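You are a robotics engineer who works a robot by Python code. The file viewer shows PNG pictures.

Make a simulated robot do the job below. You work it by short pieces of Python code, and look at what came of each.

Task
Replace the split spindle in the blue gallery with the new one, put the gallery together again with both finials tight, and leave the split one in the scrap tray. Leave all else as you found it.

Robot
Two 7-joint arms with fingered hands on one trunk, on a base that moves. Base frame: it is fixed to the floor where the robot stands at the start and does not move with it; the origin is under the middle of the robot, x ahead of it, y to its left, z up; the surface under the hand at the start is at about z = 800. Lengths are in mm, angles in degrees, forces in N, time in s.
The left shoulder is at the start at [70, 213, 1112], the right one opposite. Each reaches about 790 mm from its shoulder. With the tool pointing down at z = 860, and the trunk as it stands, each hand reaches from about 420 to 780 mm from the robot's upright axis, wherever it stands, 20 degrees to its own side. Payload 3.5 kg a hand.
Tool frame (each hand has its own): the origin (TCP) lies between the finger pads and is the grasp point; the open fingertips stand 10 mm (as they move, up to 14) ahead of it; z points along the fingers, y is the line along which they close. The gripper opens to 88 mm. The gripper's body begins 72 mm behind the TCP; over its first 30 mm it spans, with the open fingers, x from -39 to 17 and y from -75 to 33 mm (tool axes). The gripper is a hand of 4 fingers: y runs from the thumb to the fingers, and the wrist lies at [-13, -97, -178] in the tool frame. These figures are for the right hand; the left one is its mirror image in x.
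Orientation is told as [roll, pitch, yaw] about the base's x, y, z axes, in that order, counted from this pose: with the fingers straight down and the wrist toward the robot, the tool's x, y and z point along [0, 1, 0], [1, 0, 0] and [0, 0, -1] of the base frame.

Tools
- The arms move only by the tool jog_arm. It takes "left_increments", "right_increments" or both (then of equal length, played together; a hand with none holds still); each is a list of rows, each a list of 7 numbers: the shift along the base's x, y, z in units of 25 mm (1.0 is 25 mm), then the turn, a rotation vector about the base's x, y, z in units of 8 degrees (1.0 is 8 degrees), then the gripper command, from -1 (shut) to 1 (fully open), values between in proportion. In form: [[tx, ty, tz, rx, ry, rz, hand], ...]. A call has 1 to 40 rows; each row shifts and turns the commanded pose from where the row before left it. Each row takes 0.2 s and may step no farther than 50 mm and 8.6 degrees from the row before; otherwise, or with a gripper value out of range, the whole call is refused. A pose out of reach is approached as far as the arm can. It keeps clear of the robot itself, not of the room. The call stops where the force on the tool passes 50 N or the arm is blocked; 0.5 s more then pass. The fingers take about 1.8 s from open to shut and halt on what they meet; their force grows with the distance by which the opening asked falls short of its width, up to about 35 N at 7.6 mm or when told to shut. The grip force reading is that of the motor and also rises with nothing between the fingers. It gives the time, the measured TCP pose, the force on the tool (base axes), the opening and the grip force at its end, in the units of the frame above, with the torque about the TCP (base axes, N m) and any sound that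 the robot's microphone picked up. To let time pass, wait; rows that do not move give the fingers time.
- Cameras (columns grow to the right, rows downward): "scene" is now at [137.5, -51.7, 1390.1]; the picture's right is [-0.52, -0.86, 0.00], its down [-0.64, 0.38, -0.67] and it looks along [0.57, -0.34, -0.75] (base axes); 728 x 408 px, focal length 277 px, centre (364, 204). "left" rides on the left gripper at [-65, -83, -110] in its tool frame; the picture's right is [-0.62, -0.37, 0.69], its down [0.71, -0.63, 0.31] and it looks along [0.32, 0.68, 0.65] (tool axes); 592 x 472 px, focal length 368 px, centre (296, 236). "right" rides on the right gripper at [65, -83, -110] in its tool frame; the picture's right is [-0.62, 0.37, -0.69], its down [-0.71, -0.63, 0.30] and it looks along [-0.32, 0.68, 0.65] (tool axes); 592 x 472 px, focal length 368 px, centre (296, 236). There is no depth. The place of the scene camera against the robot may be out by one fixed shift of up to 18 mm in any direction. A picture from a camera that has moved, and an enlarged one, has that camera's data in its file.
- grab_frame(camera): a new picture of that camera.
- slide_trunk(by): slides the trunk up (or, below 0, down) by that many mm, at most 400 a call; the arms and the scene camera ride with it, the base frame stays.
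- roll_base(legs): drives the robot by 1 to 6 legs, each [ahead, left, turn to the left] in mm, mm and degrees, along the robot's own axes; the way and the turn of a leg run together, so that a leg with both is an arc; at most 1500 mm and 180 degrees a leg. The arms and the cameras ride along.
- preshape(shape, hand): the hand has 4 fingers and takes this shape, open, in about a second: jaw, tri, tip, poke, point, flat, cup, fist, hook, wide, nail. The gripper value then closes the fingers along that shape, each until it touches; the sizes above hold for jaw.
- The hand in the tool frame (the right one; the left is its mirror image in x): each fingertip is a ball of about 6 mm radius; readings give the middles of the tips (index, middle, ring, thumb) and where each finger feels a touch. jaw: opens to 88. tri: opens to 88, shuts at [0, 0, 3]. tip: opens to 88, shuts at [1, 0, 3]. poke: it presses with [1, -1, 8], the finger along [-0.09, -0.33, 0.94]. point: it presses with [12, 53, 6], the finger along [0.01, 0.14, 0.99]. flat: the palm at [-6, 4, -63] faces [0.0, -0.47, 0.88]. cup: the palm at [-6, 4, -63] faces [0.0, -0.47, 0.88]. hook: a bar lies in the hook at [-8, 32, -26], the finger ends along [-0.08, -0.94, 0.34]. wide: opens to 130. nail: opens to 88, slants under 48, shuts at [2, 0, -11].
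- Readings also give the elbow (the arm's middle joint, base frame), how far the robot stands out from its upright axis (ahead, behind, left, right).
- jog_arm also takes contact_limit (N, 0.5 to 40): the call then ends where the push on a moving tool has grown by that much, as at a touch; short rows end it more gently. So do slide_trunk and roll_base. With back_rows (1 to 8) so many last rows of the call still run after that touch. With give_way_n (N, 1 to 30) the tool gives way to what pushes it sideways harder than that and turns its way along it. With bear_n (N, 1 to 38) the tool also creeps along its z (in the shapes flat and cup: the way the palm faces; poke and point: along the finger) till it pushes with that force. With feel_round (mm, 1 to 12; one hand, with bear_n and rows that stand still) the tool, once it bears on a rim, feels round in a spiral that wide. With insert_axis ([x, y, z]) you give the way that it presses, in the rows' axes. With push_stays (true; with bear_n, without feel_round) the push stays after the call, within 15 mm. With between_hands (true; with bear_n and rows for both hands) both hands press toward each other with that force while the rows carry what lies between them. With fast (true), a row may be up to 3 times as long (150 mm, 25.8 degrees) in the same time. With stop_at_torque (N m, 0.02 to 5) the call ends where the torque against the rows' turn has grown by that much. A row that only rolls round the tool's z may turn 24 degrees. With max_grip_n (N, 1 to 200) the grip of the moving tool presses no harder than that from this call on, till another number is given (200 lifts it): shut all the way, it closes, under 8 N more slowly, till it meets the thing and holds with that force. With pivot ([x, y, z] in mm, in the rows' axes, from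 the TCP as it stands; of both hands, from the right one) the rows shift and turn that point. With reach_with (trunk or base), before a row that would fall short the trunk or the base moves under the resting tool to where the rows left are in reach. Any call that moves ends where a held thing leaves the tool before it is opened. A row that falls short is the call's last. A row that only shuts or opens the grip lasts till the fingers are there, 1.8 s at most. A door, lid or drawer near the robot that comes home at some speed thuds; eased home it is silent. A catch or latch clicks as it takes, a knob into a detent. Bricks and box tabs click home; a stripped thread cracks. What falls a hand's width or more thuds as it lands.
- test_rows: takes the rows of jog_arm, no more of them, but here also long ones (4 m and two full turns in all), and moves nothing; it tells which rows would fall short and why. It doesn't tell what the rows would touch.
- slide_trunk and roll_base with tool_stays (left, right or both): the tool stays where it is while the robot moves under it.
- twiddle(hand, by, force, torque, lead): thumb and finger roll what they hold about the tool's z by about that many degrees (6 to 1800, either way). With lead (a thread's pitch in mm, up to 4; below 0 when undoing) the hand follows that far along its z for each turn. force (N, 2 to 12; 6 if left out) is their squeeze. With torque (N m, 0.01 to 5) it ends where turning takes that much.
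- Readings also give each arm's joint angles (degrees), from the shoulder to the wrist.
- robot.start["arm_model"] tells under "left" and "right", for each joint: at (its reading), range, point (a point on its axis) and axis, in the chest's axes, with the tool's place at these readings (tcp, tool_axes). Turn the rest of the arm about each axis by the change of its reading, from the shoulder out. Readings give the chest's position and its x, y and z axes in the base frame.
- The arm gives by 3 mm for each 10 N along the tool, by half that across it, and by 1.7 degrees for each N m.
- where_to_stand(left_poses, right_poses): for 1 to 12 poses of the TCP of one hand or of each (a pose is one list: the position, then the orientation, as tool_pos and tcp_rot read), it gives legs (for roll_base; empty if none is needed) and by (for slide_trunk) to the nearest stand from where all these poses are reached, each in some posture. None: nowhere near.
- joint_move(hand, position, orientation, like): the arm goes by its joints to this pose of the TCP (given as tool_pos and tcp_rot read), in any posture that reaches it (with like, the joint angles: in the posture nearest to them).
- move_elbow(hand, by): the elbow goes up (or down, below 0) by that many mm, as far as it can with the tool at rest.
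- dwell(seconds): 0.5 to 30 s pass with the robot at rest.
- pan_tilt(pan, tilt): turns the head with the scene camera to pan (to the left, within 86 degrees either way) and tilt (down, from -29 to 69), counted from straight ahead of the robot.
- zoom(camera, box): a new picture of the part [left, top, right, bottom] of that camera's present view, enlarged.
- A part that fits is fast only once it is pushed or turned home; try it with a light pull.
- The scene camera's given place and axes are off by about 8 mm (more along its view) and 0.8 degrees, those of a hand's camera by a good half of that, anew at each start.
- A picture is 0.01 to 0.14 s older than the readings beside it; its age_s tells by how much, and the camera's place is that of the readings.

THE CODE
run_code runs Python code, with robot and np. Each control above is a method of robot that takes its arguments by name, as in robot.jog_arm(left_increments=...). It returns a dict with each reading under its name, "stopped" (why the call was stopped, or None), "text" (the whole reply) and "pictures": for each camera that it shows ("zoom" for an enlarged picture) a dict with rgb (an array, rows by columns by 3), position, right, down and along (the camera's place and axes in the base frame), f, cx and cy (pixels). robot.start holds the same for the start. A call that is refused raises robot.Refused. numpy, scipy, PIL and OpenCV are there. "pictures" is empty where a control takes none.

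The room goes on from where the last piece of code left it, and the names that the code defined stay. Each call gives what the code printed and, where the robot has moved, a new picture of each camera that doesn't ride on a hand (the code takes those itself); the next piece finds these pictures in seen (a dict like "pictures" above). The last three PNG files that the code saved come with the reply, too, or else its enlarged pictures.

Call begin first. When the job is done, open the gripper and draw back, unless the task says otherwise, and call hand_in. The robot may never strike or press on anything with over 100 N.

Request:
begin()

```text
The code runs in /workdir/runs/start0.
clock: 0.0
left_tool_pos: [543.4, 149.8, 985.9]
left_tcp_rot: [0.0, 0.0, 0.0]
left_ft_force: [-0.5, 0.5, 0.5]
left_moment: [0.01, -0.02, -0.02]
left_opening: 87.8
left_grasp_force: 0.1
left_shape: jaw
left_fingertips: [[-4.0, 48.5, 1.7], [8.4, 49.8, 3.1], [22.5, 49.5, 0.5], [-0.2, -50.1, 0.8]]
left_joint angles: [151.1, 6.8, 18.6, 110.8, 19.7, -4.4, 0.1]
left_elbow: [234.5, 238.9, 1356.1]
right_tool_pos: [468.8, -303.4, 1085.7]
right_tcp_rot: [0.2, 0.1, -0.1]
right_ft_force: [0.8, 0.4, 0.9]
right_moment: [-0.01, 0.03, 0.0]
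right_opening: 87.7
right_grasp_force: 0.0
right_shape: jaw
right_fingertips: [[5.5, 48.6, 1.6], [-8.7, 49.8, 3.5], [-23.5, 50.4, -0.2], [0.7, -50.6, 0.5]]
right_joint angles: [163.4, 55.3, 42.7, 114.8, 67.3, -11.3, -36.6]
right_elbow: [142.2, -441.6, 1281.6]
trunk travel left (down, up): [-675.0, 165.0]
robot x, y, heading: [-0.9, -0.7, 0.1]
stands out: [607.0, 265.0, 296.0, 523.0]
chest position: [3.4, -0.4, 1112.1]
chest axes: [[1.0, 0.0, -0.0027], [0.0, 1.0, 0.001], [0.0027, -0.001, 1.0]]
head pan, tilt: [-31.0, 48.1]
at 0 s; pictures: scene
```

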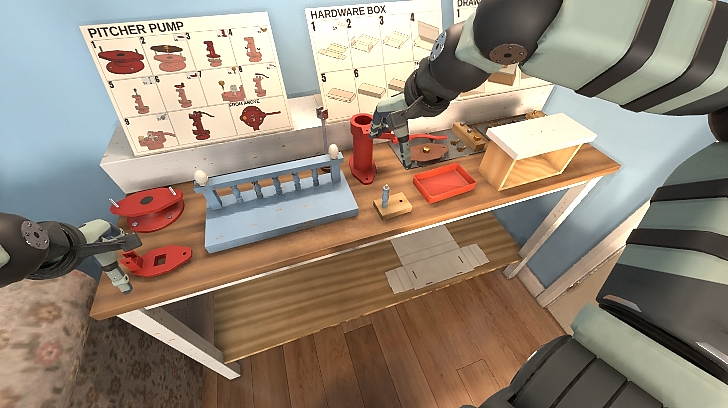

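```python
from PIL import Image
def save(p,n):
    Image.fromarray(p['rgb']).save(n)
print(robot.start.keys())
s=robot.start['pictures']['scene']
print({k:v for k,v in s.items() if k!='rgb'})
r=robot.zoom(camera='scene',box=[180,130,380,260]); save(r['pictures']['zoom'],'a.png')
print({k:v for k,v in r['pictures']['zoom'].items() if k!='rgb'}, r['pictures']['zoom']['rgb'].shape)
r=robot.zoom(camera='scene',box=[340,110,520,230]); save(r['pictures']['zoom'],'b.png')
print(robot.start['arm_model'])
```

```text
dict_keys(['stopped', 'text', 'clock', 'left_tool_pos', 'left_tcp_rot', 'left_ft_force', 'left_moment', 'left_opening', 'left_grasp_force', 'left_shape', 'left_fingertips', 'left_joint angles', 'left_elbow', 'right_tool_pos', 'right_tcp_rot', 'right_ft_force', 'right_moment', 'right_opening', 'right_grasp_force', 'right_shape', 'right_fingertips', 'right_joint angles', 'right_elbow', 'trunk travel left (down, up)', 'robot x, y, heading', 'stands out', 'chest position', 'chest axes', 'head pan, tilt', 'pictures', 'arm_model'])
{'position': array([ 137.5,  -51.7, 1390.1]), 'right': array([-5.156e-01, -8.568e-01,  6.000e-04]), 'down': array([-0.6392,  0.3842, -0.6662]), 'along': array([ 0.5706, -0.3438, -0.7458]), 'f': 276.6, 'cx': 364.0, 'cy': 204.0, 'age_s': 0.036}
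{'position': array([ 137.5,  -51.7, 1390.1]), 'right': array([-5.156e-01, -8.568e-01,  6.000e-04]), 'down': array([-0.6392,  0.3842, -0.6662]), 'along': array([ 0.5706, -0.3438, -0.7458]), 'f': 868.2, 'cx': 627.6, 'cy': 232.2, 'age_s': 0.036} (408, 728, 3)
{'left': {'at': [151.15, 6.78, 18.57, 110.81, 19.72, -4.36, 0.12], 'range': [[-66.0, 170.0], [-23.0, 147.0], [-147.0, 147.0], [2.0, 144.0], [-84.0, 84.0], [-115.0, 115.0], [-172.0, 172.0]], 'point': [[67.0, 146.5, 0.2], [67.0, 213.9, 0.1], [109.2, 224.5, 77.2], [232.3, 239.9, 244.9], [392.3, 164.9, 108.2], [440.4, 164.8, 54.1], [473.7, 164.8, 10.3]], 'axis': [[0.0, -1.0, 0.001], [-0.8772, 0.0005, 0.4802], [-0.4769, -0.1188, -0.8709], [0.2256, 0.9411, -0.2519], [0.7476, -0.0014, 0.6641], [-0.0016, -1.0, -0.0003], [-0.6053, 0.0007, 0.796]], 'slides': [False, False, False, False, False, False, False], 'tcp': [538.0, 152.1, -123.3], 'tool_axes': [[0.0, 1.0, -0.0009], [1.0, 0.0, 0.0044], [0.0044, -0.0009, -1.0]]}, 'right': {'at': [163.37, 55.3, 42.74, 114.81, 67.26, -11.3, -36.55], 'range': [[-66.0, 170.0], [-23.0, 147.0], [-147.0, 147.0], [2.0, 144.0], [-84.0, 84.0], [-115.0, 115.0], [-172.0, 172.0]], 'point': [[67.0, -144.3, 0.5], [67.0, -211.8, 0.5], [81.3, -284.6, 48.9], [139.6, -443.1, 171.3], [312.8, -305.8, 204.5], [364.8, -314.3, 154.9], [398.1, -314.3, 111.1]], 'axis': [[0.0, -1.0, 0.001], [0.9589, -0.0003, -0.2836], [0.1615, -0.8216, 0.5467], [-0.4796, 0.4189, 0.7711], [-0.5084, 0.5835, -0.6332], [-0.4742, -0.8036, -0.3598], [0.6052, -0.0008, -0.796]], 'slides': [False, False, False, False, False, False, False], 'tcp': [462.4, -301.9, -22.5], 'tool_axes': [[0.0001, 1.0, -0.0009], [1.0, -0.0001, 0.0043], [0.0043, -0.0009, -1.0]]}}
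at 0 s; pictures: a.png, b.png
```

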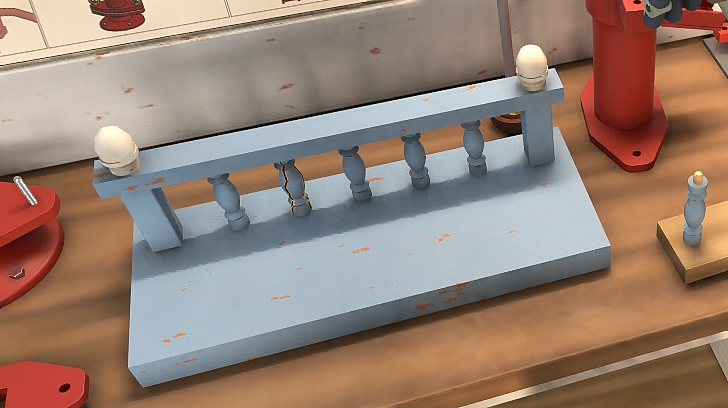

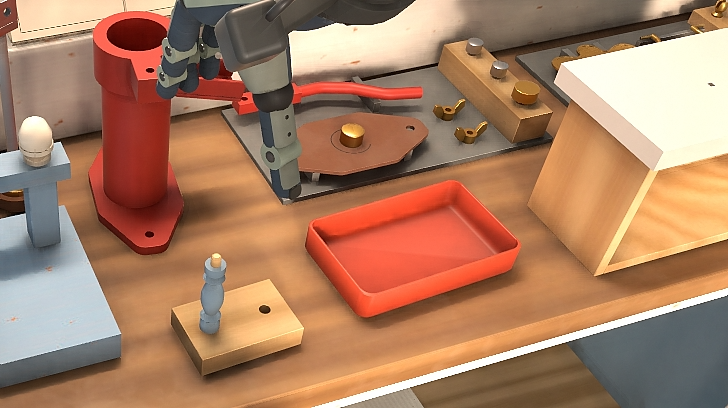

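```python
r=robot.zoom(camera='scene',box=[185,155,285,215]); save(r['pictures']['zoom'],'a.png')
r=robot.grab_frame(camera='left'); save(r['pictures']['left'],'b.png'); L0=r['pictures']['left']
r=robot.grab_frame(camera='right'); save(r['pictures']['right'],'c.png'); R0=r['pictures']['right']
for p in (L0,R0): print({k:v for k,v in p.items() if k!='rgb'})
```

```text
{'position': array([ 460.6,   84.8, 1095.3]), 'right': array([-0.3683, -0.6192, -0.6934]), 'down': array([-0.6309,  0.7144, -0.3029]), 'along': array([ 0.6829,  0.3259, -0.6538]), 'f': 367.8, 'cx': 296.0, 'cy': 236.0, 'age_s': 0.037}
{'position': array([ 385.9, -239.4, 1196. ]), 'right': array([ 0.3712, -0.62  ,  0.6913]), 'down': array([-0.6298, -0.7151, -0.3033]), 'along': array([ 0.6824, -0.3227, -0.6558]), 'f': 367.8, 'cx': 296.0, 'cy': 236.0, 'age_s': 0.033}
at 0 s; pictures: a.png, b.png, c.png
```

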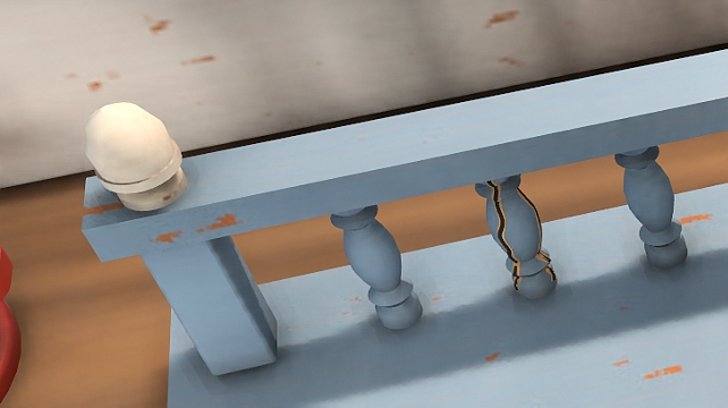

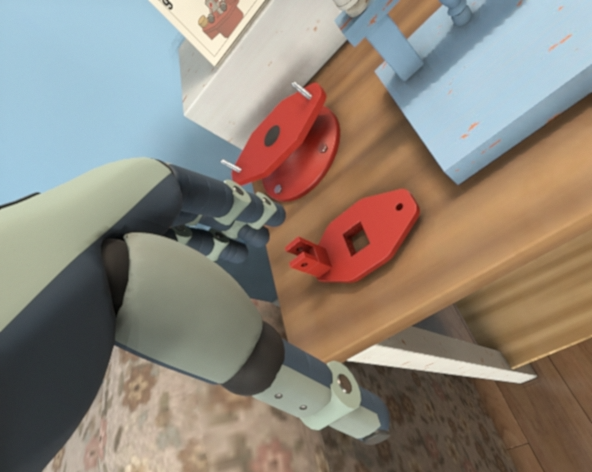

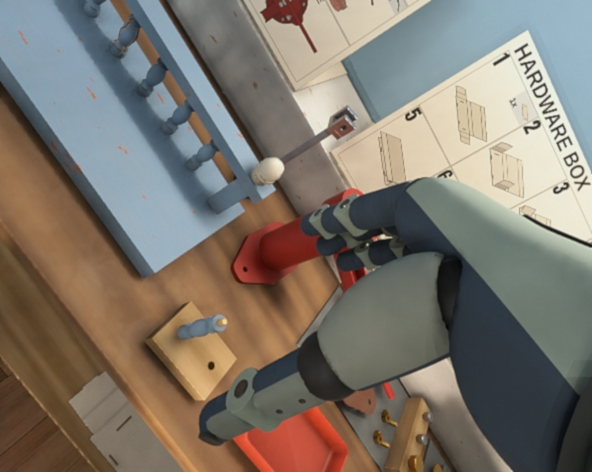

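```python
def ray(p,u,v):
    d=np.array(p['along'])+np.array(p['right'])*(u-p['cx'])/p['f']+np.array(p['down'])*(v-p['cy'])/p['f']
    return np.array(p['position'],float),d/np.linalg.norm(d)
def onz(p,u,v,z):
    o,d=ray(p,u,v); return o+d*(z-o[2])/d[2]
def tri(*obs):
    A=np.zeros((3,3));b=np.zeros(3);rs=[]
    for p,u,v in obs:
        o,d=ray(p,u,v);M=np.eye(3)-np.outer(d,d);A+=M;b+=M@o;rs.append((o,M))
    X=np.linalg.solve(A,b)
    return X.round(1),[round(float(np.linalg.norm(M@(X-o))),1) for o,M in rs]
def proj(p,X):
    d=np.array(X,float)-p['position']; z=d@p['along']
    return np.array([p['cx']+p['f']*(d@p['right'])/z,p['cy']+p['f']*(d@p['down'])/z])
S0=s
def zs(u,v,box=(180,130,380,260)): # first zoom -> scene
    return (S0,364+(u-627.6)*276.6/868.2,204+(v-232.2)*276.6/868.2)
print('finial R top',tri(zs(531,57),(R0,268,170)))
print('base FR top',tri(zs(611,247),(R0,141,277)))
print('base FL top',tri(zs(128,367),(L0,444,171)))
print('base FL bot',tri(zs(143,387),(L0,458,184)))
print('base BL top',tri(zs(134,220),(L0,375,71)))
print('spindle new top',tri(zs(698,176),(R0,224,321)))
print('split foot',tri(zs(301,208),(R0,117,50)))
print('rail L front top',tri(zs(93,183),(L0,347,32)))
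for n,(u,v) in dict(FLb=(143,387),FRb=(611,268)).items(): print(n,onz(*zs(u,v),800))
for u,v in [(412,177),(455,162),(476,183),(430,203)]: print(onz(S0,u,v,815))
print(onz(S0,90,318,800),onz(S0,620,168,800))
```

```text
finial R top (array([ 714.8, -301.7,  919.8]), [3.2, 3.2])
base FR top (array([ 558.2, -290.9,  828.5]), [2.0, 2.0])
base FL top (array([620.7,  75.2, 865.9]), [7.5, 7.5])
base FL bot (array([625.2,  75.5, 834.7]), [8.4, 8.4])
base BL top (array([741.2,  43.9, 882.4]), [1.6, 1.6])
spindle new top (array([ 566.4, -381.6,  861.4]), [0.3, 0.3])
split foot (array([774.7, -77.9, 798. ]), [0.3, 0.3])
rail L front top (array([704.5,  47. , 953. ]), [2.2, 2.2])
FLb [645.38955021  86.75786027 800.        ]
FRb [ 560.34056597 -289.46673672  800.        ]
[ 596.72438822 -499.49191629  815.        ]
[ 581.93929714 -662.1183947   815.        ]
[ 477.07149546 -647.42488295  815.        ]
[ 485.60379151 -476.98599134  815.        ]
[610.23608208 331.67120696 800.        ] [  295.74063003 -1115.15775455   800.        ]
at 0 s; pictures: none, as the robot has not moved
```

```python
def show(r,keys=None):
    print(r['text'])
r=robot.jog_arm(left_increments=[[-0.5,0,1,0,0,0,1]]*4)
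show(r)
r=robot.pan_tilt(pan=-12,tilt=66)
show(r)
```

```text
clock: 1.3
left_tool_pos: [493.3, 151.2, 1085.4]
left_tcp_rot: [0.0, -0.1, 0.0]
left_ft_force: [0.5, -0.2, -0.4]
left_moment: [-0.01, -0.01, 0.01]
left_opening: 87.8
left_grasp_force: 0.0
left_shape: jaw
left_fingertips: [[-4.0, 48.5, 1.7], [8.4, 49.8, 3.1], [22.5, 49.5, 0.5], [-0.2, -50.1, 0.8]]
left_joint angles: [169.6, 9.2, 20.7, 115.3, 22.5, -18.9, 0.3]
left_elbow: [151.8, 249.9, 1394.4]
right_tool_pos: [467.9, -303.8, 1086.1]
right_tcp_rot: [0.2, 0.1, -0.1]
right_ft_force: [-0.3, 0.1, 0.1]
right_moment: [-0.02, -0.03, -0.04]
right_opening: 87.7
right_grasp_force: 0.1
right_shape: jaw
right_fingertips: [[5.5, 48.6, 1.6], [-8.7, 49.8, 3.5], [-23.5, 50.4, -0.2], [0.7, -50.6, 0.5]]
right_joint angles: [163.2, 55.2, 42.7, 114.7, 67.2, -11.4, -36.6]
right_elbow: [142.2, -441.6, 1281.6]
left joints allow a turn about the tool's z of: [130.0, -70.0]
trunk travel left (down, up): [-675.0, 165.0]
robot x, y, heading: [-0.9, -0.7, 0.1]
stands out: [558.0, 265.0, 310.0, 523.0]
chest position: [2.1, -1.1, 1111.6]
chest axes: [[1.0, 0.0, -0.0015], [0.0, 1.0, 0.0008], [0.0015, -0.0008, 1.0]]
head pan, tilt: [-31.0, 48.1]
clock: 2.5
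left_tool_pos: [494.9, 150.3, 1084.8]
left_tcp_rot: [0.0, 0.0, 0.0]
left_ft_force: [-0.4, -0.4, 0.4]
left_moment: [0.03, 0.02, -0.03]
left_opening: 87.8
left_grasp_force: 0.0
left_shape: jaw
left_fingertips: [[-4.0, 48.5, 1.7], [8.4, 49.8, 3.1], [22.5, 49.5, 0.5], [-0.2, -50.1, 0.8]]
left_joint angles: [169.5, 9.1, 20.8, 115.2, 22.5, -19.0, 0.3]
left_elbow: [151.4, 247.5, 1395.2]
right_tool_pos: [468.7, -304.9, 1086.0]
right_tcp_rot: [0.2, 0.1, -0.1]
right_ft_force: [0.2, 0.7, 0.1]
right_moment: [0.0, -0.02, 0.02]
right_opening: 87.7
right_grasp_force: 0.1
right_shape: jaw
right_fingertips: [[5.5, 48.6, 1.6], [-8.7, 49.8, 3.5], [-23.5, 50.4, -0.2], [0.7, -50.6, 0.5]]
right_joint angles: [163.3, 55.3, 42.7, 114.7, 67.2, -11.3, -36.6]
right_elbow: [142.2, -441.6, 1281.6]
trunk travel left (down, up): [-675.0, 165.0]
robot x, y, heading: [-0.9, -0.7, 0.1]
stands out: [559.0, 265.0, 309.0, 523.0]
chest position: [3.6, 0.1, 1111.5]
chest axes: [[1.0, 0.0, -0.0023], [0.0, 1.0, 0.0009], [0.0023, -0.0009, 1.0]]
head pan, tilt: [-12.0, 66.0]
at 3 s; pictures: scene
```

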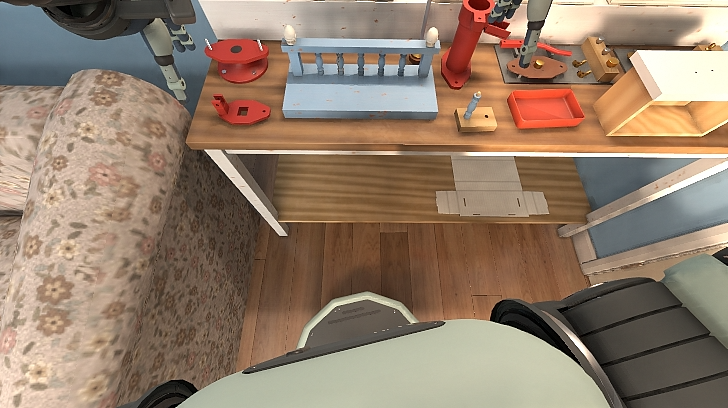

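```python
S1=seen['scene']
print({k:v for k,v in S1.items() if k!='rgb'})
for z in (0,100,200,300): print('base front',z,onz(S1,368,293,z))
print('edge',onz(S1,187,143,800),onz(S1,727,147,800))
print('leg',onz(S1,284,236,0),onz(S1,563,236,0))
print('sofa',onz(S1,245,300,0),onz(S1,190,110,600))
print('gal',onz(S1,284,118,800),onz(S1,437,119,800))
print('fin',tri((S1,290,30),zs(115,143)),tri((S1,432,33),zs(531,57),(R0,268,170)))
print(robot.where_to_stand(left_poses=[[770,50,930,0,0,-12],[770,50,1030,0,0,-12],[600,0,830,0,0,-12]],right_poses=[[700,-300,930,0,0,-12],[750,-70,850,0,0,-12],[535,-570,850,0,0,-12],[566,-381,850,0,0,-12]])['text'])
```

```text
{'position': array([ 122.5,  -16. , 1363.6]), 'right': array([-2.074e-01, -9.783e-01, -4.000e-04]), 'down': array([-0.8948,  0.1899, -0.4041]), 'along': array([ 0.3954, -0.0834, -0.9147]), 'f': 276.6, 'cx': 364.0, 'cy': 204.0, 'age_s': 0.025}
base front 0 [258.87693101 -63.5679291    0.        ]
base front 100 [248.87568937 -60.07952128 100.        ]
base front 200 [238.87444773 -56.59111345 200.        ]
base front 300 [228.87320609 -53.10270563 300.        ]
edge [617.89852297 325.95137176 800.        ] [ 330.88886385 -968.77063087  800.        ]
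leg [621.60185345 298.21342573   0.        ] [  324.77901222 -1101.0357749      0.        ]
sofa [347.53305781 505.50461332   0.        ] [938.02036173 443.34846076 600.        ]
gal [646.56152973  84.37438385 800.        ] [ 561.36009166 -301.10521089  800.        ]
fin (array([ 651. ,   15. , 1019.8]), [0.4, 0.4]) (array([ 697.6, -297.2,  935.2]), [2.7, 4.0, 4.1])
legs: [[225.0, 0.0, 0.0]]
by: 0.0
at 3 s; pictures: scene
```

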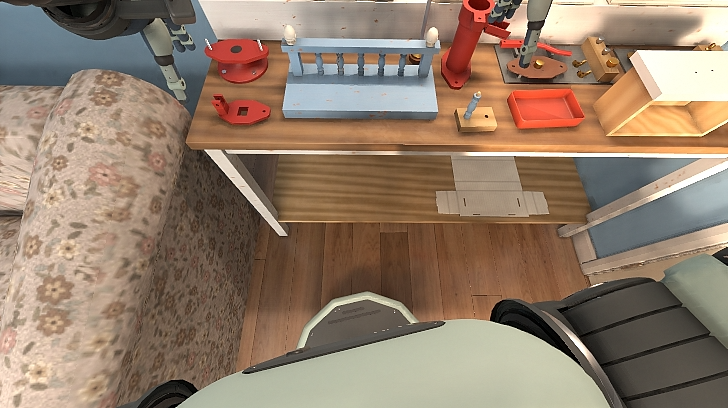

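```python
r=robot.roll_base(legs=[[0,0,-12.5],[165,0,0]])
show(r)
r=robot.pan_tilt(pan=0,tilt=50)
r=robot.grab_frame(camera='left'); save(r['pictures']['left'],'b.png'); L1=r['pictures']['left']
r=robot.grab_frame(camera='right'); save(r['pictures']['right'],'c.png'); R1=r['pictures']['right']
```

```text
clock: 5.3
left_tool_pos: [683.3, 8.2, 1083.5]
left_tcp_rot: [0.0, 0.3, -12.0]
left_ft_force: [0.4, -0.6, 0.0]
left_moment: [0.01, -0.01, 0.0]
left_opening: 87.8
left_grasp_force: 0.0
left_shape: jaw
left_fingertips: [[-4.0, 48.5, 1.7], [8.4, 49.8, 3.1], [22.5, 49.5, 0.5], [-0.2, -50.1, 0.8]]
left_joint angles: [169.4, 9.0, 20.7, 115.1, 22.5, -19.0, 0.3]
left_elbow: [364.7, 179.7, 1394.8]
right_tool_pos: [562.0, -430.9, 1084.6]
right_tcp_rot: [0.1, 0.2, -12.0]
right_ft_force: [0.8, 1.0, -0.8]
right_moment: [-0.03, -0.01, 0.03]
right_opening: 87.7
right_grasp_force: 0.0
right_shape: jaw
right_fingertips: [[5.5, 48.6, 1.6], [-8.7, 49.8, 3.5], [-23.5, 50.4, -0.2], [0.7, -50.6, 0.5]]
right_joint angles: [163.2, 55.2, 42.7, 114.6, 67.1, -11.3, -36.6]
right_elbow: [215.5, -499.6, 1282.3]
trunk travel left (down, up): [-675.0, 165.0]
robot x, y, heading: [166.5, -35.3, -11.8]
stands out: [561.0, 265.0, 309.0, 522.0]
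chest position: [169.8, -36.3, 1112.3]
chest axes: [[0.9782, -0.2076, -0.0041], [0.2076, 0.9782, 0.0009], [0.0038, -0.0017, 1.0]]
head pan, tilt: [-12.0, 66.0]
at 7 s; pictures: scene, b.png, c.png
```

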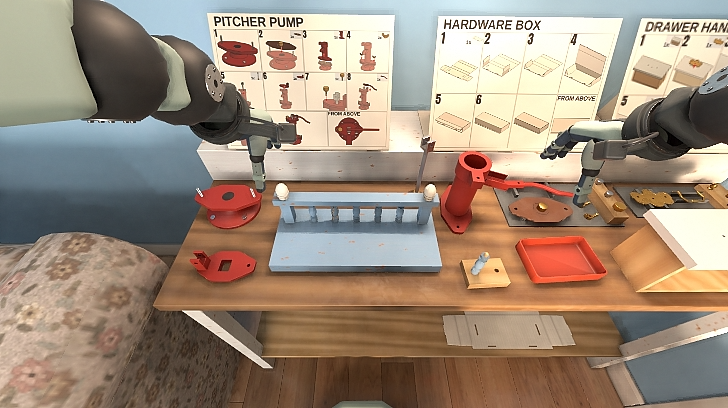

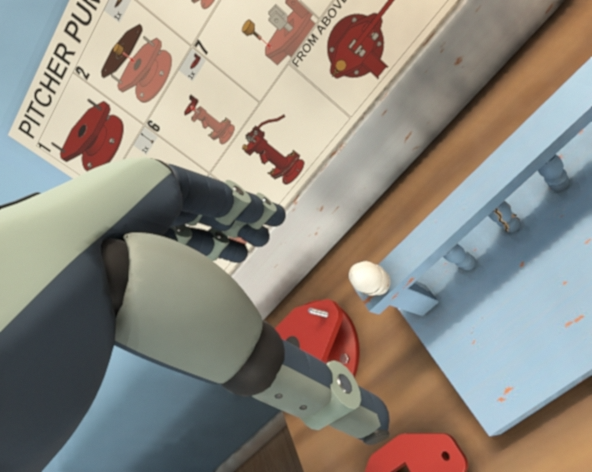

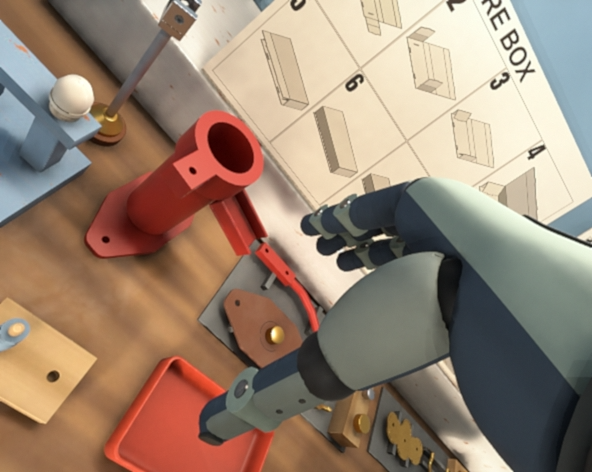

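```python
S2=seen['scene']
def Z(cam,box,n):
    r=robot.zoom(camera=cam,box=box); p=r['pictures']['zoom']; save(p,n); return p
Z2a=Z('scene',[255,170,455,282],'a.png')
Z2b=Z('scene',[395,135,525,235],'b.png')
Z2c=Z('scene',[440,220,620,310],'c.png')
for p in (Z2a,Z2b,Z2c): print({k:v for k,v in p.items() if k!='rgb'},p['rgb'].shape)
```

```text
{'position': array([ 310. ,  -67.4, 1386.9]), 'right': array([-2.068e-01, -9.784e-01, -9.000e-04]), 'down': array([-0.751 ,  0.1593, -0.6408]), 'along': array([ 0.6271, -0.1318, -0.7677]), 'f': 1007.0, 'cx': 396.8, 'cy': 123.9, 'age_s': 0.049} (408, 728, 3)
{'position': array([ 310. ,  -67.4, 1386.9]), 'right': array([-2.068e-01, -9.784e-01, -9.000e-04]), 'down': array([-0.751 ,  0.1593, -0.6408]), 'along': array([ 0.6271, -0.1318, -0.7677]), 'f': 1128.7, 'cx': -27.7, 'cy': 281.5, 'age_s': 0.049} (408, 728, 3)
{'position': array([ 310. ,  -67.4, 1386.9]), 'right': array([-2.068e-01, -9.784e-01, -9.000e-04]), 'down': array([-0.751 ,  0.1593, -0.6408]), 'along': array([ 0.6271, -0.1318, -0.7677]), 'f': 1118.9, 'cx': -307.4, 'cy': -42.7, 'age_s': 0.049} (408, 728, 3)
at 7 s; pictures: a.png, b.png, c.png
```

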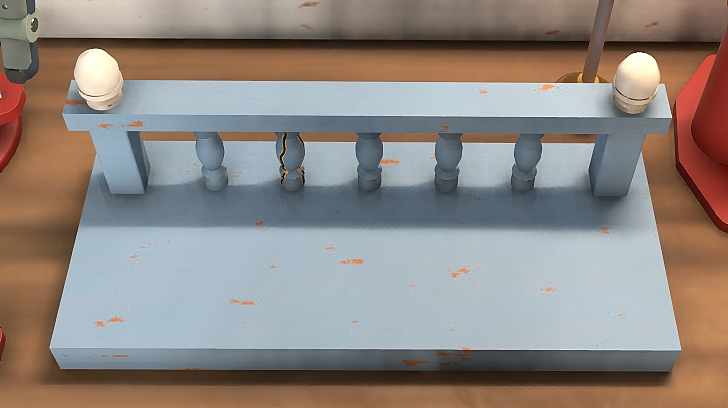

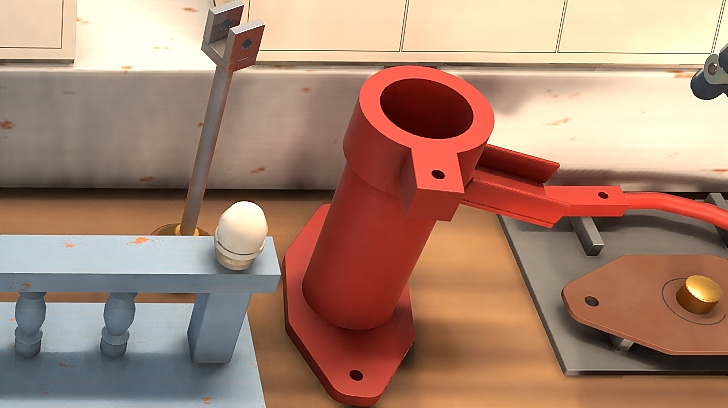

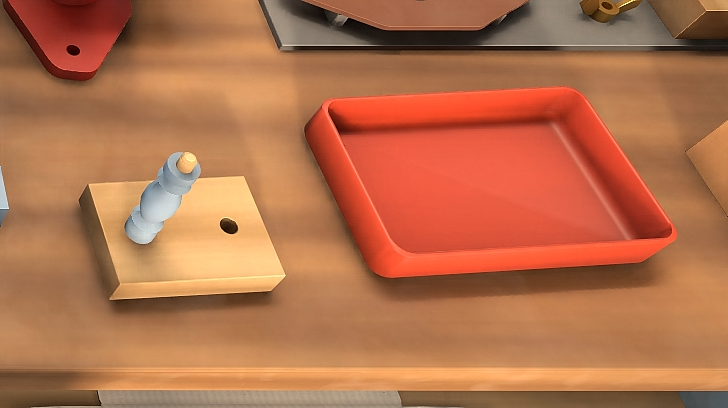

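```python
TH=np.radians(-12.3)
N=np.array([np.cos(TH),np.sin(TH),0]);T=np.array([-np.sin(TH),np.cos(TH),0]);U=np.array([0,0,1.])
B=np.array([N,T,U])
def b(X): return (B@np.array(X,float)).round(1)
def w(x): return B.T@np.array(x,float)
def tb(*o):
    X,e=tri(*o); return b(X),e
print('finR',tb((Z2a,637,75),(R0,268,170),(R1,71,95),zs(531,60)))
print('finL',tb((Z2a,98,72),(L1,369,278),zs(115,146)))
print('baseFL top',tb((Z2a,51,348),(L1,489,433),(L0,444,171),zs(128,367)))
print('baseFR top',tb((Z2a,681,350),(R0,141,277),zs(611,247)))
print('railFL top',tb((Z2a,63,113),(L1,370,309),zs(93,183)))
print('railFR top',tb((Z2a,671,117),(R1,69,149),zs(564,88)))
print('split foot',tb((Z2a,293,182),(R0,117,50),(L1,512,226),zs(301,208)))
print('new top',tb((Z2c,188,158),(R0,224,321),(R1,17,328),zs(698,176)))
print('blockhole',tb((Z2c,229,226),(R0,211,366),(R1,53,376)))
print('pump top',tb((Z2b,427,108),(R1,231,146)))
print('pump lug hole',tb((Z2b,438,174),(R1,193,170)))
print('rod hole',tb((Z2b,247,44),(R0,344,125),(R1,179,21)))
print('rod base',b(onz(Z2b,183,235,810)))
for u,v in [(325,101),(575,88),(678,238),(398,256)]: print('tray',b(onz(Z2c,u,v,828)))
```

```text
finR (array([ 746.6, -142.9,  928.9]), [6.0, 0.8, 2.2, 5.5])
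finL (array([752.9, 191. , 922.5]), [5.1, 9.0, 7.8])
baseFL top (array([619.8, 214.5, 823.2]), [11.8, 9.2, 10.7, 10.2])
baseFR top (array([ 601.5, -165.3,  837.1]), [2.5, 1.4, 3.7])
railFL top (array([745.3, 218.1, 894.6]), [7.2, 9.4, 8.5])
railFR top (array([ 730.3, -166.8,  904.3]), [3.8, 2.5, 6.0])
split foot (array([746.8,  75.7, 822.1]), [9.1, 5.4, 7.9, 8.6])
new top (array([ 612.9, -244.8,  886.2]), [9.2, 5.5, 3.0, 3.4])
blockhole (array([ 615.6, -297.2,  805.8]), [8.8, 5.4, 3.7])
pump top (array([ 795.3, -247.7,  972. ]), [4.2, 4.2])
pump lug hole (array([ 749. , -242.4,  967.3]), [4.7, 4.7])
rod hole (array([ 823.1, -148.6,  993.9]), [4.2, 3.4, 2.9])
rod base [ 841.3 -141.2  810. ]
tray [ 675.9 -368.4  828. ]
tray [ 685.8 -519.6  828. ]
tray [ 590.2 -527.3  828. ]
tray [ 579.  -372.7  828. ]
at 7 s; pictures: none, as the robot has not moved
```

```python
import pickle
from scipy.spatial.transform import Rotation as Rot
RZ0=np.array([[0,1,0],[1,0,0],[0,0,-1.]]).T
def Rof(rpy): return Rot.from_euler('xyz',rpy,degrees=True).as_matrix()@RZ0
def Rb(rpy): return B.T@Rof(rpy)   # orientation given in bench axes
def rpy_of(R): return Rot.from_matrix(R@RZ0.T).as_euler('xyz',degrees=True)
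ST={'last':None}
GR={'left':1.0,'right':1.0}
def upd(r):
    if 'left_tool_pos' in r: ST['last']=r
    return r
upd(robot.dwell(seconds=0.5))
def pose(h):
    r=ST['last']; return np.array(r[h+'_tool_pos'],float),Rof(r[h+'_tcp_rot'])
def brief(h,r=None):
    r=r or ST['last']; p=np.array(r[h+'_tool_pos']);R=Rof(r[h+'_tcp_rot'])
    print(h,'pos',b(p),'rpy',rpy_of(B@R).round(1),'F',b(r[h+'_ft_force']),'M',(B@np.array(r[h+'_moment'])).round(2),'open',r[h+'_opening'],'gf',r[h+'_grasp_force'],'stop',r['stopped'])
    for l in r['text'].split('\n'):
        k=l.split(':')[0]
        if not any(k.endswith(x) for x in ('clock','tool_pos','tcp_rot','ft_force','moment','opening','grasp_force','shape','fingertips','joint angles','elbow','up)','heading','stands out','chest position','chest axes','pan, tilt')) and 'joints allow' not in k: print('   >',l)
def rows_to(h,pos=None,rpy=None,step=25,astep=6,g=None,R=None):
    p,R0_=pose(h)
    dp=(w(pos)-p) if pos is not None else np.zeros(3)
    if R is None and rpy is not None: R=Rb(rpy)
    dr=np.degrees(Rot.from_matrix(R@R0_.T).as_rotvec()) if R is not None else np.zeros(3)
    n=int(max(1,np.ceil(np.linalg.norm(dp)/step),np.ceil(np.linalg.norm(dr)/astep)))
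    g=GR[h] if g is None else g
    return [[*map(float,dp/n/25),*map(float,dr/n/8),float(g)]]*n
def jog(h,rows,**kw):
    r=upd(robot.jog_arm(**{h+'_increments':rows},**kw)); GR[h]=rows[-1][6]; return r
def go(h,pos=None,rpy=None,step=25,astep=6,g=None,R=None,q=False,test=True,**kw):
    rows=rows_to(h,pos,rpy,step,astep,g,R)
    r=jog(h,rows,**kw)
    if not q or r['stopped']: brief(h)
    return r
def rel(h,d,step=25,g=None,q=False,**kw):
    d=w(d); n=int(max(1,np.ceil(np.linalg.norm(d)/step))); g=GR[h] if g is None else g
    r=jog(h,[[*map(float,d/n/25),0,0,0,float(g)]]*n,**kw)
    if not q or r['stopped']: brief(h)
    return r
def grab(c,n=None):
    p=robot.grab_frame(camera=c)['pictures'][c]; p['cam']=c
    if n: save(p,n)
    return p
def Z(cam,box,n=None):
    p=robot.zoom(camera=cam,box=[int(x) for x in box])['pictures']['zoom']; p['cam']=cam
    if n: save(p,n)
    return p
def sheet(ps,n,cols=3,sc=0.7):
    ims=[Image.fromarray(p['rgb'] if isinstance(p,dict) else p) for p in ps]
    ims=[i.resize((int(i.width*sc),int(i.height*sc)),Image.LANCZOS) for i in ims]
    W=max(i.width for i in ims);H=max(i.height for i in ims)
    o=Image.new('RGB',(W*cols,H*((len(ims)+cols-1)//cols)))
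    for k,i in enumerate(ims): o.paste(i,((k%cols)*W,(k//cols)*H))
    o.save(n)
go('left',[600,330,1085],[0,0,0])
VR=[]
for pos,rpy in [([620,-200,1085],[0,0,0]),([620,-100,1060],[0,0,0]),([600,-20,1020],[0,0,0]),([600,-60,1040],[0,0,35]),([640,-120,1070],[0,15,45]),([580,-80,1040],[15,-10,10]),([600,-40,1040],[-15,10,-25]),([560,-140,1000],[0,0,15])]:
    go('right',pos,rpy); upd(robot.dwell(seconds=0.5)); VR.append(grab('right'))
sheet(VR,'a.png',cols=3)
```

```text
left pos [ 596.4  330.8 1083.8] rpy [0.  0.1 0.2] F [-0.2  0.2  0.2] M [-0.01 -0.01  0.02] open 87.8 gf 0.0 stop None
right pos [ 619.4 -199.1 1083.2] rpy [0.  0.1 0.3] F [ 0.2  0.9 -0.1] M [ 0.02 -0.01  0.01] open 87.7 gf 0.0 stop None
right pos [ 619.   -99.5 1062.8] rpy [-0.1  0.2 -0.1] F [-0.4 -0.2  0.3] M [-0.   -0.03 -0.02] open 87.7 gf 0.1 stop None
right pos [ 598.   -20.8 1018. ] rpy [-0.1 -0.3 -0.2] F [ 0.3 -0.3  0.3] M [-0.02 -0.    0.03] open 87.7 gf 0.0 stop None
right pos [ 602.3  -60.4 1040.6] rpy [-0.2  0.  34.9] F [ 0.5  0.1 -0.2] M [ 0.02  0.   -0.03] open 87.7 gf 0.1 stop None
right pos [ 639.9 -120.3 1073.5] rpy [ 0.3 15.1 45.1] F [ 0.1 -0.4 -0.8] M [0.   0.03 0.  ] open 87.7 gf 0.0 stop None
right pos [ 578.7  -81.  1039.6] rpy [ 15.  -10.2  10.3] F [0.6 0.4 0.3] M [0.01 0.   0.04] open 87.7 gf 0.1 stop None
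right pos [ 600.4  -40.8 1040.8] rpy [-15.2  10.2 -25. ] F [ 0.4 -0.4 -0.4] M [0.01 0.01 0.02] open 87.7 gf 0.1 stop None
right pos [ 562.4 -137.8  998.6] rpy [-0.2  0.2 15.1] F [ 0.4 -0.3  0.5] M [ 0.02 -0.01  0.02] open 87.7 gf 0.1 stop None
at 27 s; pictures: scene, a.png
```

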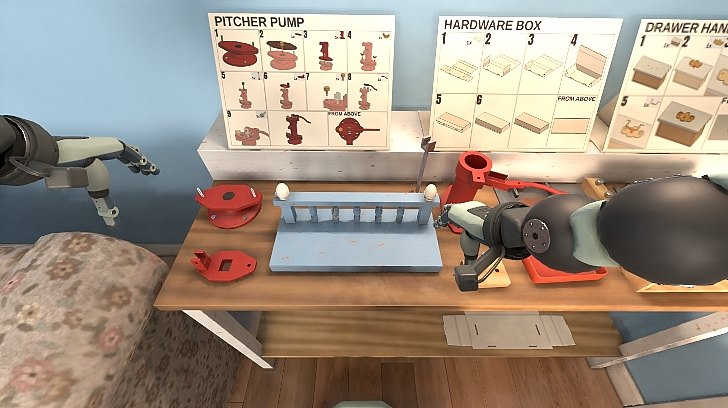

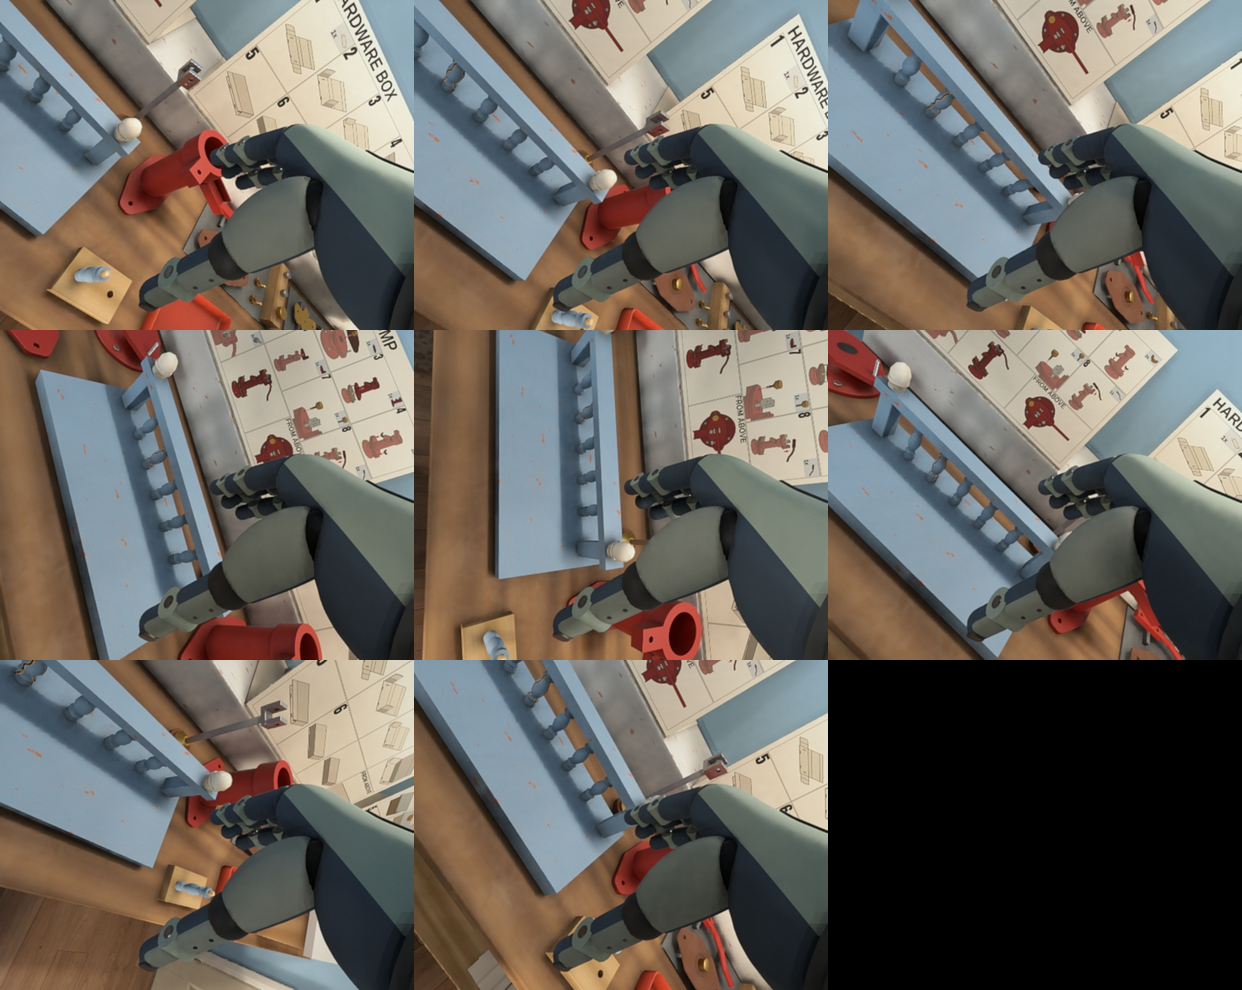

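```python
go('right',[560,-330,1070],[0,0,0])
VL=[]
for pos,rpy in [([620,240,1085],[0,0,0]),([620,150,1060],[0,0,0]),([600,70,1020],[0,0,0]),([600,110,1040],[0,0,-35]),([640,170,1070],[0,15,-45]),([580,130,1040],[-15,-10,-10]),([600,90,1040],[15,10,25]),([560,190,1000],[0,0,-15])]:
    go('left',pos,rpy,q=True); upd(robot.dwell(seconds=0.5)); VL.append(grab('left'))
sheet(VL,'a.png',cols=3)
go('left',[580,330,1060],[0,0,0])
upd(robot.dwell(seconds=0.5))
VS=[Z('scene',bx) for bx in ([190,0,410,160],[400,0,640,160],[180,160,400,300],[380,140,620,300])]
```

```text
right pos [ 559.6 -315.  1065.5] rpy [0.3 0.1 1.4] F [-0.2  0.3  0.6] M [-0.01 -0.02  0.01] open 87.7 gf 0.0 stop None
   > right hand out of reach, approached as far as the arm can: row 9 (row 9: joint 1, 5 at its end (1 is at the shoulder); short by 16.0 mm and 1.0 degrees)
left pos [ 578.6  332.1 1058.1] rpy [-0.1  0.3 -0. ] F [1.1 0.1 0.2] M [-0.03 -0.02 -0.01] open 87.8 gf 0.1 stop None
at 50 s; pictures: scene, a.png
```

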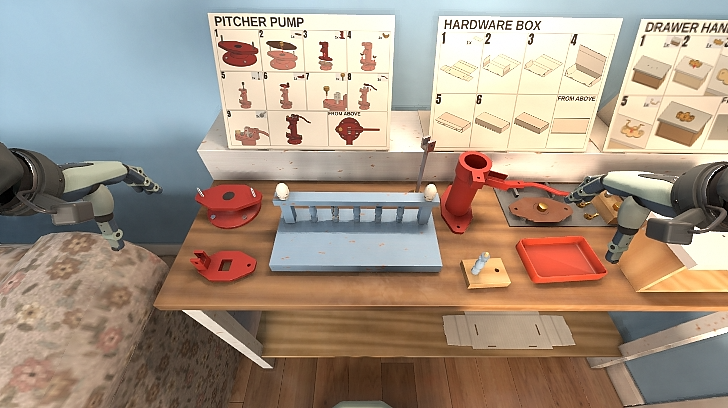

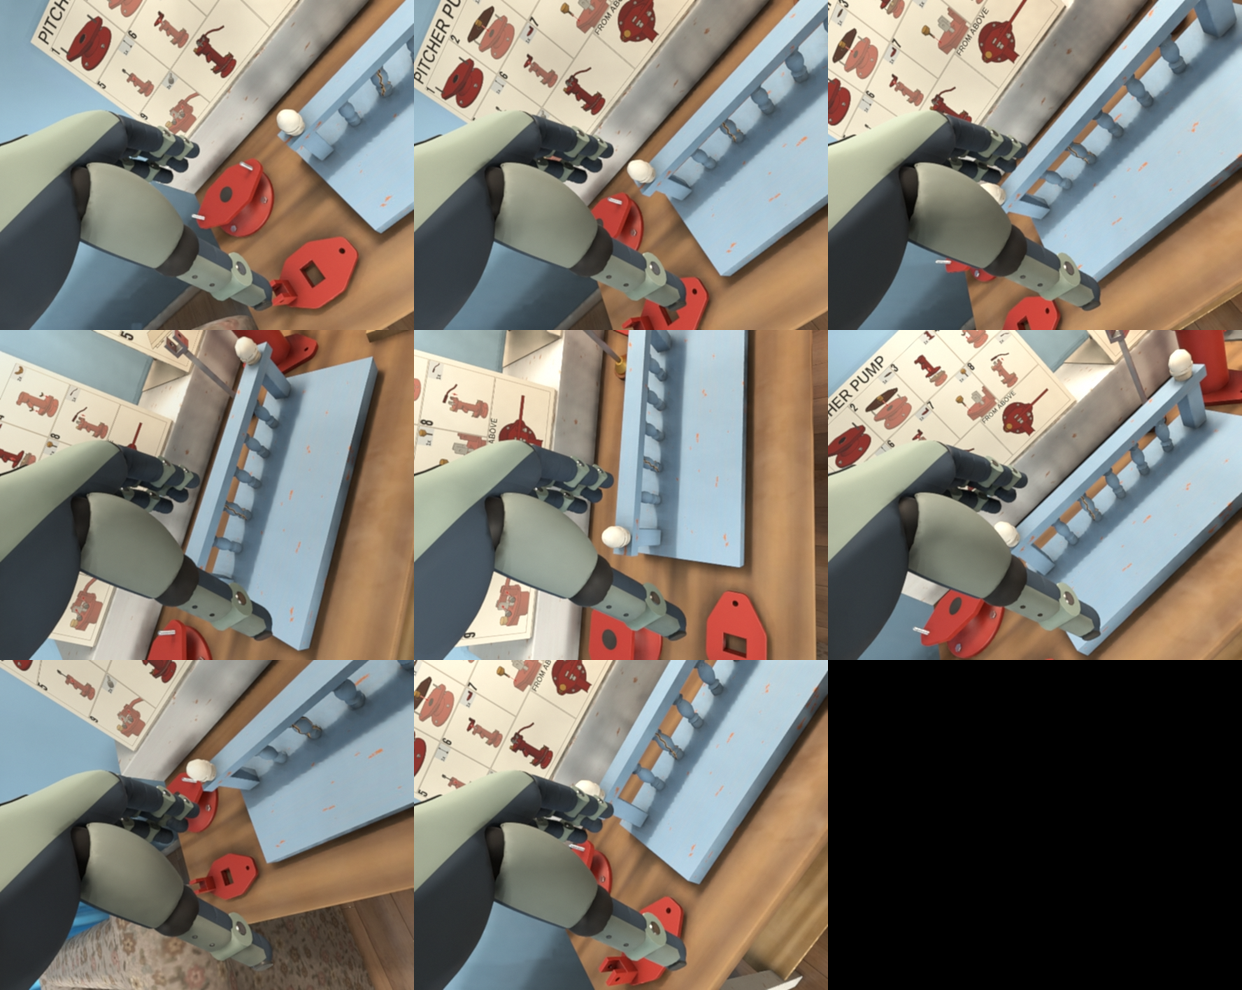

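```python
import cv2
from scipy.optimize import least_squares
views=VR+VL+VS
sift=cv2.SIFT_create(contrastThreshold=0.015)
polyR=np.array([(190,410),(290,335),(325,270),(292,215),(330,195),(430,168),(592,235),(592,472),(455,472),(440,375),(330,410),(205,460)],np.int32)
polyL=polyR.copy(); polyL[:,0]=592-polyL[:,0]; polyL[:,1]-=10
polyL=np.array([(0,185),(150,145),(260,185),(298,212),(265,270),(295,330),(375,370),(402,420),(380,460),(250,410),(130,360),(100,472),(0,472)],np.int32)
feats=[]
for p in views:
    g=cv2.cvtColor(p['rgb'],cv2.COLOR_RGB2GRAY); m=np.full(g.shape,255,np.uint8)
    if p['cam']=='right': cv2.fillPoly(m,[polyR],0)
    if p['cam']=='left': cv2.fillPoly(m,[polyL],0)
    k,d=sift.detectAndCompute(g,m)
    d=np.sqrt(d/d.sum(1,keepdims=True))
    feats.append((np.array([x.pt for x in k])+0.25,d))   # pixel-edge convention (SIFT's 0.25 bias taken off)
print([len(f[0]) for f in feats])
def camR(p): 
    M=np.array([p['right'],p['down'],p['along']]).T; u,_,v=np.linalg.svd(M); return u@v
def dirs(p,uv): return np.c_[(uv[:,0]-p['cx'])/p['f'],(uv[:,1]-p['cy'])/p['f'],np.ones(len(uv))]
bf=cv2.BFMatcher(); pairs=[]
for i in range(len(views)):
  for j in range(i+1,len(views)):
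    if views[i]['cam']=='scene' and views[j]['cam']=='scene': continue
    ms=[a for a,c in bf.knnMatch(feats[i][1],feats[j][1],k=2) if a.distance<0.72*c.distance]
    if len(ms)<8: continue
    a=np.array([m.queryIdx for m in ms]);c=np.array([m.trainIdx for m in ms])
    d1=dirs(views[i],feats[i][0][a])@camR(views[i]).T; d2=dirs(views[j],feats[j][0][c])@camR(views[j]).T
    t=views[j]['position']-views[i]['position']; n=np.cross(d1,d2); n/=np.linalg.norm(n,axis=1,keepdims=True)
    nn=np.cross(t,d1); nn/=np.linalg.norm(nn,axis=1,keepdims=True)
    e=np.abs((nn*d2).sum(1))/np.linalg.norm(d2,axis=1)
    ok=e<0.07
    if ok.sum()>=8: pairs.append((i,j,a[ok],c[ok]))
print(len(pairs),sum(len(p[2]) for p in pairs))
cams=['right','left','scene']
def poses(x,pv=None):
    out=[]
    for k,p in enumerate(views):
        c=cams.index(p['cam']); R=camR(p)
        o=p['position']+R@x[c*6:c*6+3]; R=R@Rot.from_rotvec(np.radians(x[c*6+3:c*6+6])).as_matrix()
        if pv is not None and p['cam']!='scene': o=o+pv[k,:3]; R=Rot.from_rotvec(np.radians(pv[k,3:])).as_matrix()@R
        out.append((o,R))
    return out
def epi(x,pv=None):
    P=poses(x,pv);res=[]
    for i,j,a,c in pairs:
        d1=dirs(views[i],feats[i][0][a])@P[i][1].T; d2=dirs(views[j],feats[j][0][c])@P[j][1].T
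        t=P[j][0]-P[i][0]; t/=np.linalg.norm(t)
        n1=np.cross(t,d1);n2=np.cross(t,d2)
        e=(n1*d2).sum(1)/np.sqrt((n1**2).sum(1)/views[j]['f']**2+(n2**2).sum(1)/views[i]['f']**2)
        res.append(e)
    return np.concatenate(res)
sg=np.array([5,5,5,.5,.5,.5]*2+[14,14,14,.8,.8,.8])
x=np.zeros(18)
for fs in (5,2,0.7):
    o=least_squares(lambda x:np.r_[epi(x),x/sg],x,loss='cauchy',f_scale=fs); x=o.x
    e=epi(x); print(x.reshape(3,6).round(2),np.median(np.abs(e)),(np.abs(e)<1.5).mean())
X0=x
```

```text
[925, 849, 764, 908, 780, 886, 720, 599, 826, 909, 810, 669, 585, 966, 1007, 716, 685, 575, 310, 478]
155 9189
[[-1.14 -1.39 -4.33  0.06  0.39 -0.55]
 [ 0.03 -0.45  0.03 -0.74  0.28 -0.36]
 [-2.64  3.56 21.63  1.23  0.58 -0.28]] 0.5106853738741824 0.8244640330830341
[[-1.91  0.1  -4.71  0.25  0.47 -0.59]
 [ 0.61  2.11  0.15 -0.46  0.21 -0.38]
 [-3.42 -0.94 19.37  0.84  0.63 -0.33]] 0.46671906048724426 0.8285994123408423
[[-0.13  0.42 -5.4   0.31  0.27 -0.72]
 [ 1.86  2.44  0.39 -0.43  0.05 -0.46]
 [-6.51 -5.99 17.33  0.43  0.87 -0.4 ]] 0.42304038984670256 0.8269670257917074
at 50 s; pictures: none, as the robot has not moved
```

```python
from scipy.sparse import lil_matrix
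e=epi(X0);k=0;par={}
def fnd(a):
    while par.setdefault(a,a)!=a:
        par[a]=par[par[a]];a=par[a]
    return a
for i,j,a,c in pairs:
    ee=e[k:k+len(a)];k+=len(a)
    for aa,cc,z in zip(a,c,ee):
        if abs(z)<2.5: par[fnd((i,int(aa)))]=fnd((j,int(cc)))
tr={}
for a in list(par): tr.setdefault(fnd(a),[]).append(a)
P=poses(X0);tracks=[];pts=[]
for t in tr.values():
    if len(t)<3 or len({i for i,_ in t})<len(t): continue
    A=np.zeros((3,3));bb=np.zeros(3)
    for i,a in t:
        d=P[i][1]@dirs(views[i],feats[i][0][[a]])[0];d/=np.linalg.norm(d);M=np.eye(3)-np.outer(d,d);A+=M;bb+=M@P[i][0]
    if np.linalg.eigvalsh(A)[0]<0.01: continue
    X=np.linalg.solve(A,bb);er=[]
    for i,a in t:
        q=P[i][1].T@(X-P[i][0]);p=views[i];er.append(np.linalg.norm(q[:2]/q[2]*p['f']+[p['cx'],p['cy']]-feats[i][0][a]))
    if max(er)<4: tracks.append(t);pts.append(X)
pts=np.array(pts);print(len(tracks))
oi=np.array([i for t in tracks for i,a in t]);op=np.array([n for n,t in enumerate(tracks) for _ in t]);ouv=np.array([feats[i][0][a] for t in tracks for i,a in t])
F=np.array([p['f'] for p in views]);C=np.array([[p['cx'],p['cy']] for p in views]);nv=len(views)
def resid(x,pv,pts):
    P=poses(x,pv);O=np.array([p[0] for p in P]);Rr=np.array([p[1] for p in P])
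    q=np.einsum('nji,nj->ni',Rr[oi],pts[op]-O[oi])
    return q[:,:2]/q[:,2:]*F[oi,None]+C[oi]-ouv
def BA(x,pts,sp=0.4,sr=0.08,it=12):
    import scipy.sparse as sps, scipy.sparse.linalg as spl
    pv=np.zeros((nv,6));x=x.copy();pts=pts.copy();m=len(oi);ci=np.array([cams.index(p['cam']) for p in views])
    for _ in range(it):
        r=resid(x,pv,pts);wt=1/0.4/np.sqrt(1+(r**2).sum(1)/0.7**2)
        I=[];J=[];V=[]
        def add(d,col):
            for a in (0,1): I.append(np.arange(m)*2+a);J.append(col);V.append(d[:,a]*wt)
        h=1e-4
        for k in range(6):
            x2=x.copy();x2[k::6]+=h;add((resid(x2,pv,pts)-r)/h,ci[oi]*6+k)
            p2=pv.copy();p2[:,k]+=h;add((resid(x,p2,pts)-r)/h,18+oi*6+k)
        for k in range(3):
            q=pts.copy();q[:,k]+=h;add((resid(x,pv,q)-r)/h,18+nv*6+op*3+k)
        n=18+nv*6+pts.size
        Jm=sps.csr_matrix((np.concatenate(V),(np.concatenate(I),np.concatenate(J))),shape=(2*m,n))
        pr=np.r_[1/sg**2,np.tile([1/sp**2]*3+[1/sr**2]*3,nv),np.zeros(pts.size)+1e-9]
        H=(Jm.T@Jm+sps.diags(pr)).tocsc();g=Jm.T@(r*wt[:,None]).ravel()+pr*np.r_[x,pv.ravel(),np.zeros(pts.size)]
        lu=spl.splu(H);d=-lu.solve(g);x+=d[:18];pv+=d[18:18+nv*6].reshape(nv,6);pts+=d[18+nv*6:].reshape(-1,3)
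    sd=np.sqrt(np.diag(lu.solve(np.eye(n,18))[:18]))
    return x,pv,pts,sd
X1,pv,pts1,sd=BA(X0,pts)
print(X1.reshape(3,6).round(2));print(sd.reshape(3,6).round(2));print(np.median(np.linalg.norm(resid(X1,pv,pts1),axis=1)));print(pv[:16].round(2))
```

```text
759
[[ 1.02 -0.86 -5.84 -0.06  0.06 -0.41]
 [ 0.73  2.7   1.15 -0.29  0.25 -0.21]
 [-7.39 -8.77 16.76  0.17  0.99 -0.1 ]]
[[0.59 0.45 0.62 0.07 0.07 0.07]
 [0.58 0.46 0.62 0.08 0.07 0.07]
 [0.73 0.8  0.98 0.07 0.07 0.07]]
0.1857231544859891
[[ 0.78 -0.37 -0.7   0.05  0.02 -0.  ]
 [-0.32  0.23  0.39 -0.07  0.04 -0.02]
 [-0.47  0.32 -0.09 -0.02  0.01 -0.01]
 [ 0.41  0.12 -0.01 -0.01 -0.04  0.03]
 [-0.04  0.19  0.37  0.08 -0.02 -0.01]
 [-0.05 -0.4   0.43  0.02 -0.07  0.01]
 [-0.4  -0.19 -0.2  -0.01  0.06 -0.11]
 [-0.24  0.27 -0.14  0.    0.03  0.08]
 [ 0.11  0.35 -0.56  0.02  0.01  0.09]
 [-0.41 -0.5   0.45  0.02 -0.06 -0.11]
 [ 0.05  0.16 -0.09 -0.05  0.09  0.02]
 [ 0.72 -0.41 -0.32 -0.02  0.04 -0.01]
 [-0.47  0.33  0.16 -0.02 -0.07  0.01]
 [-0.36  0.14 -0.1   0.02  0.03 -0.02]
 [ 0.09 -0.46  0.09 -0.05 -0.04  0.05]
 [ 0.61  0.2   0.31  0.06 -0.05 -0.04]]
at 50 s; pictures: none, as the robot has not moved
```

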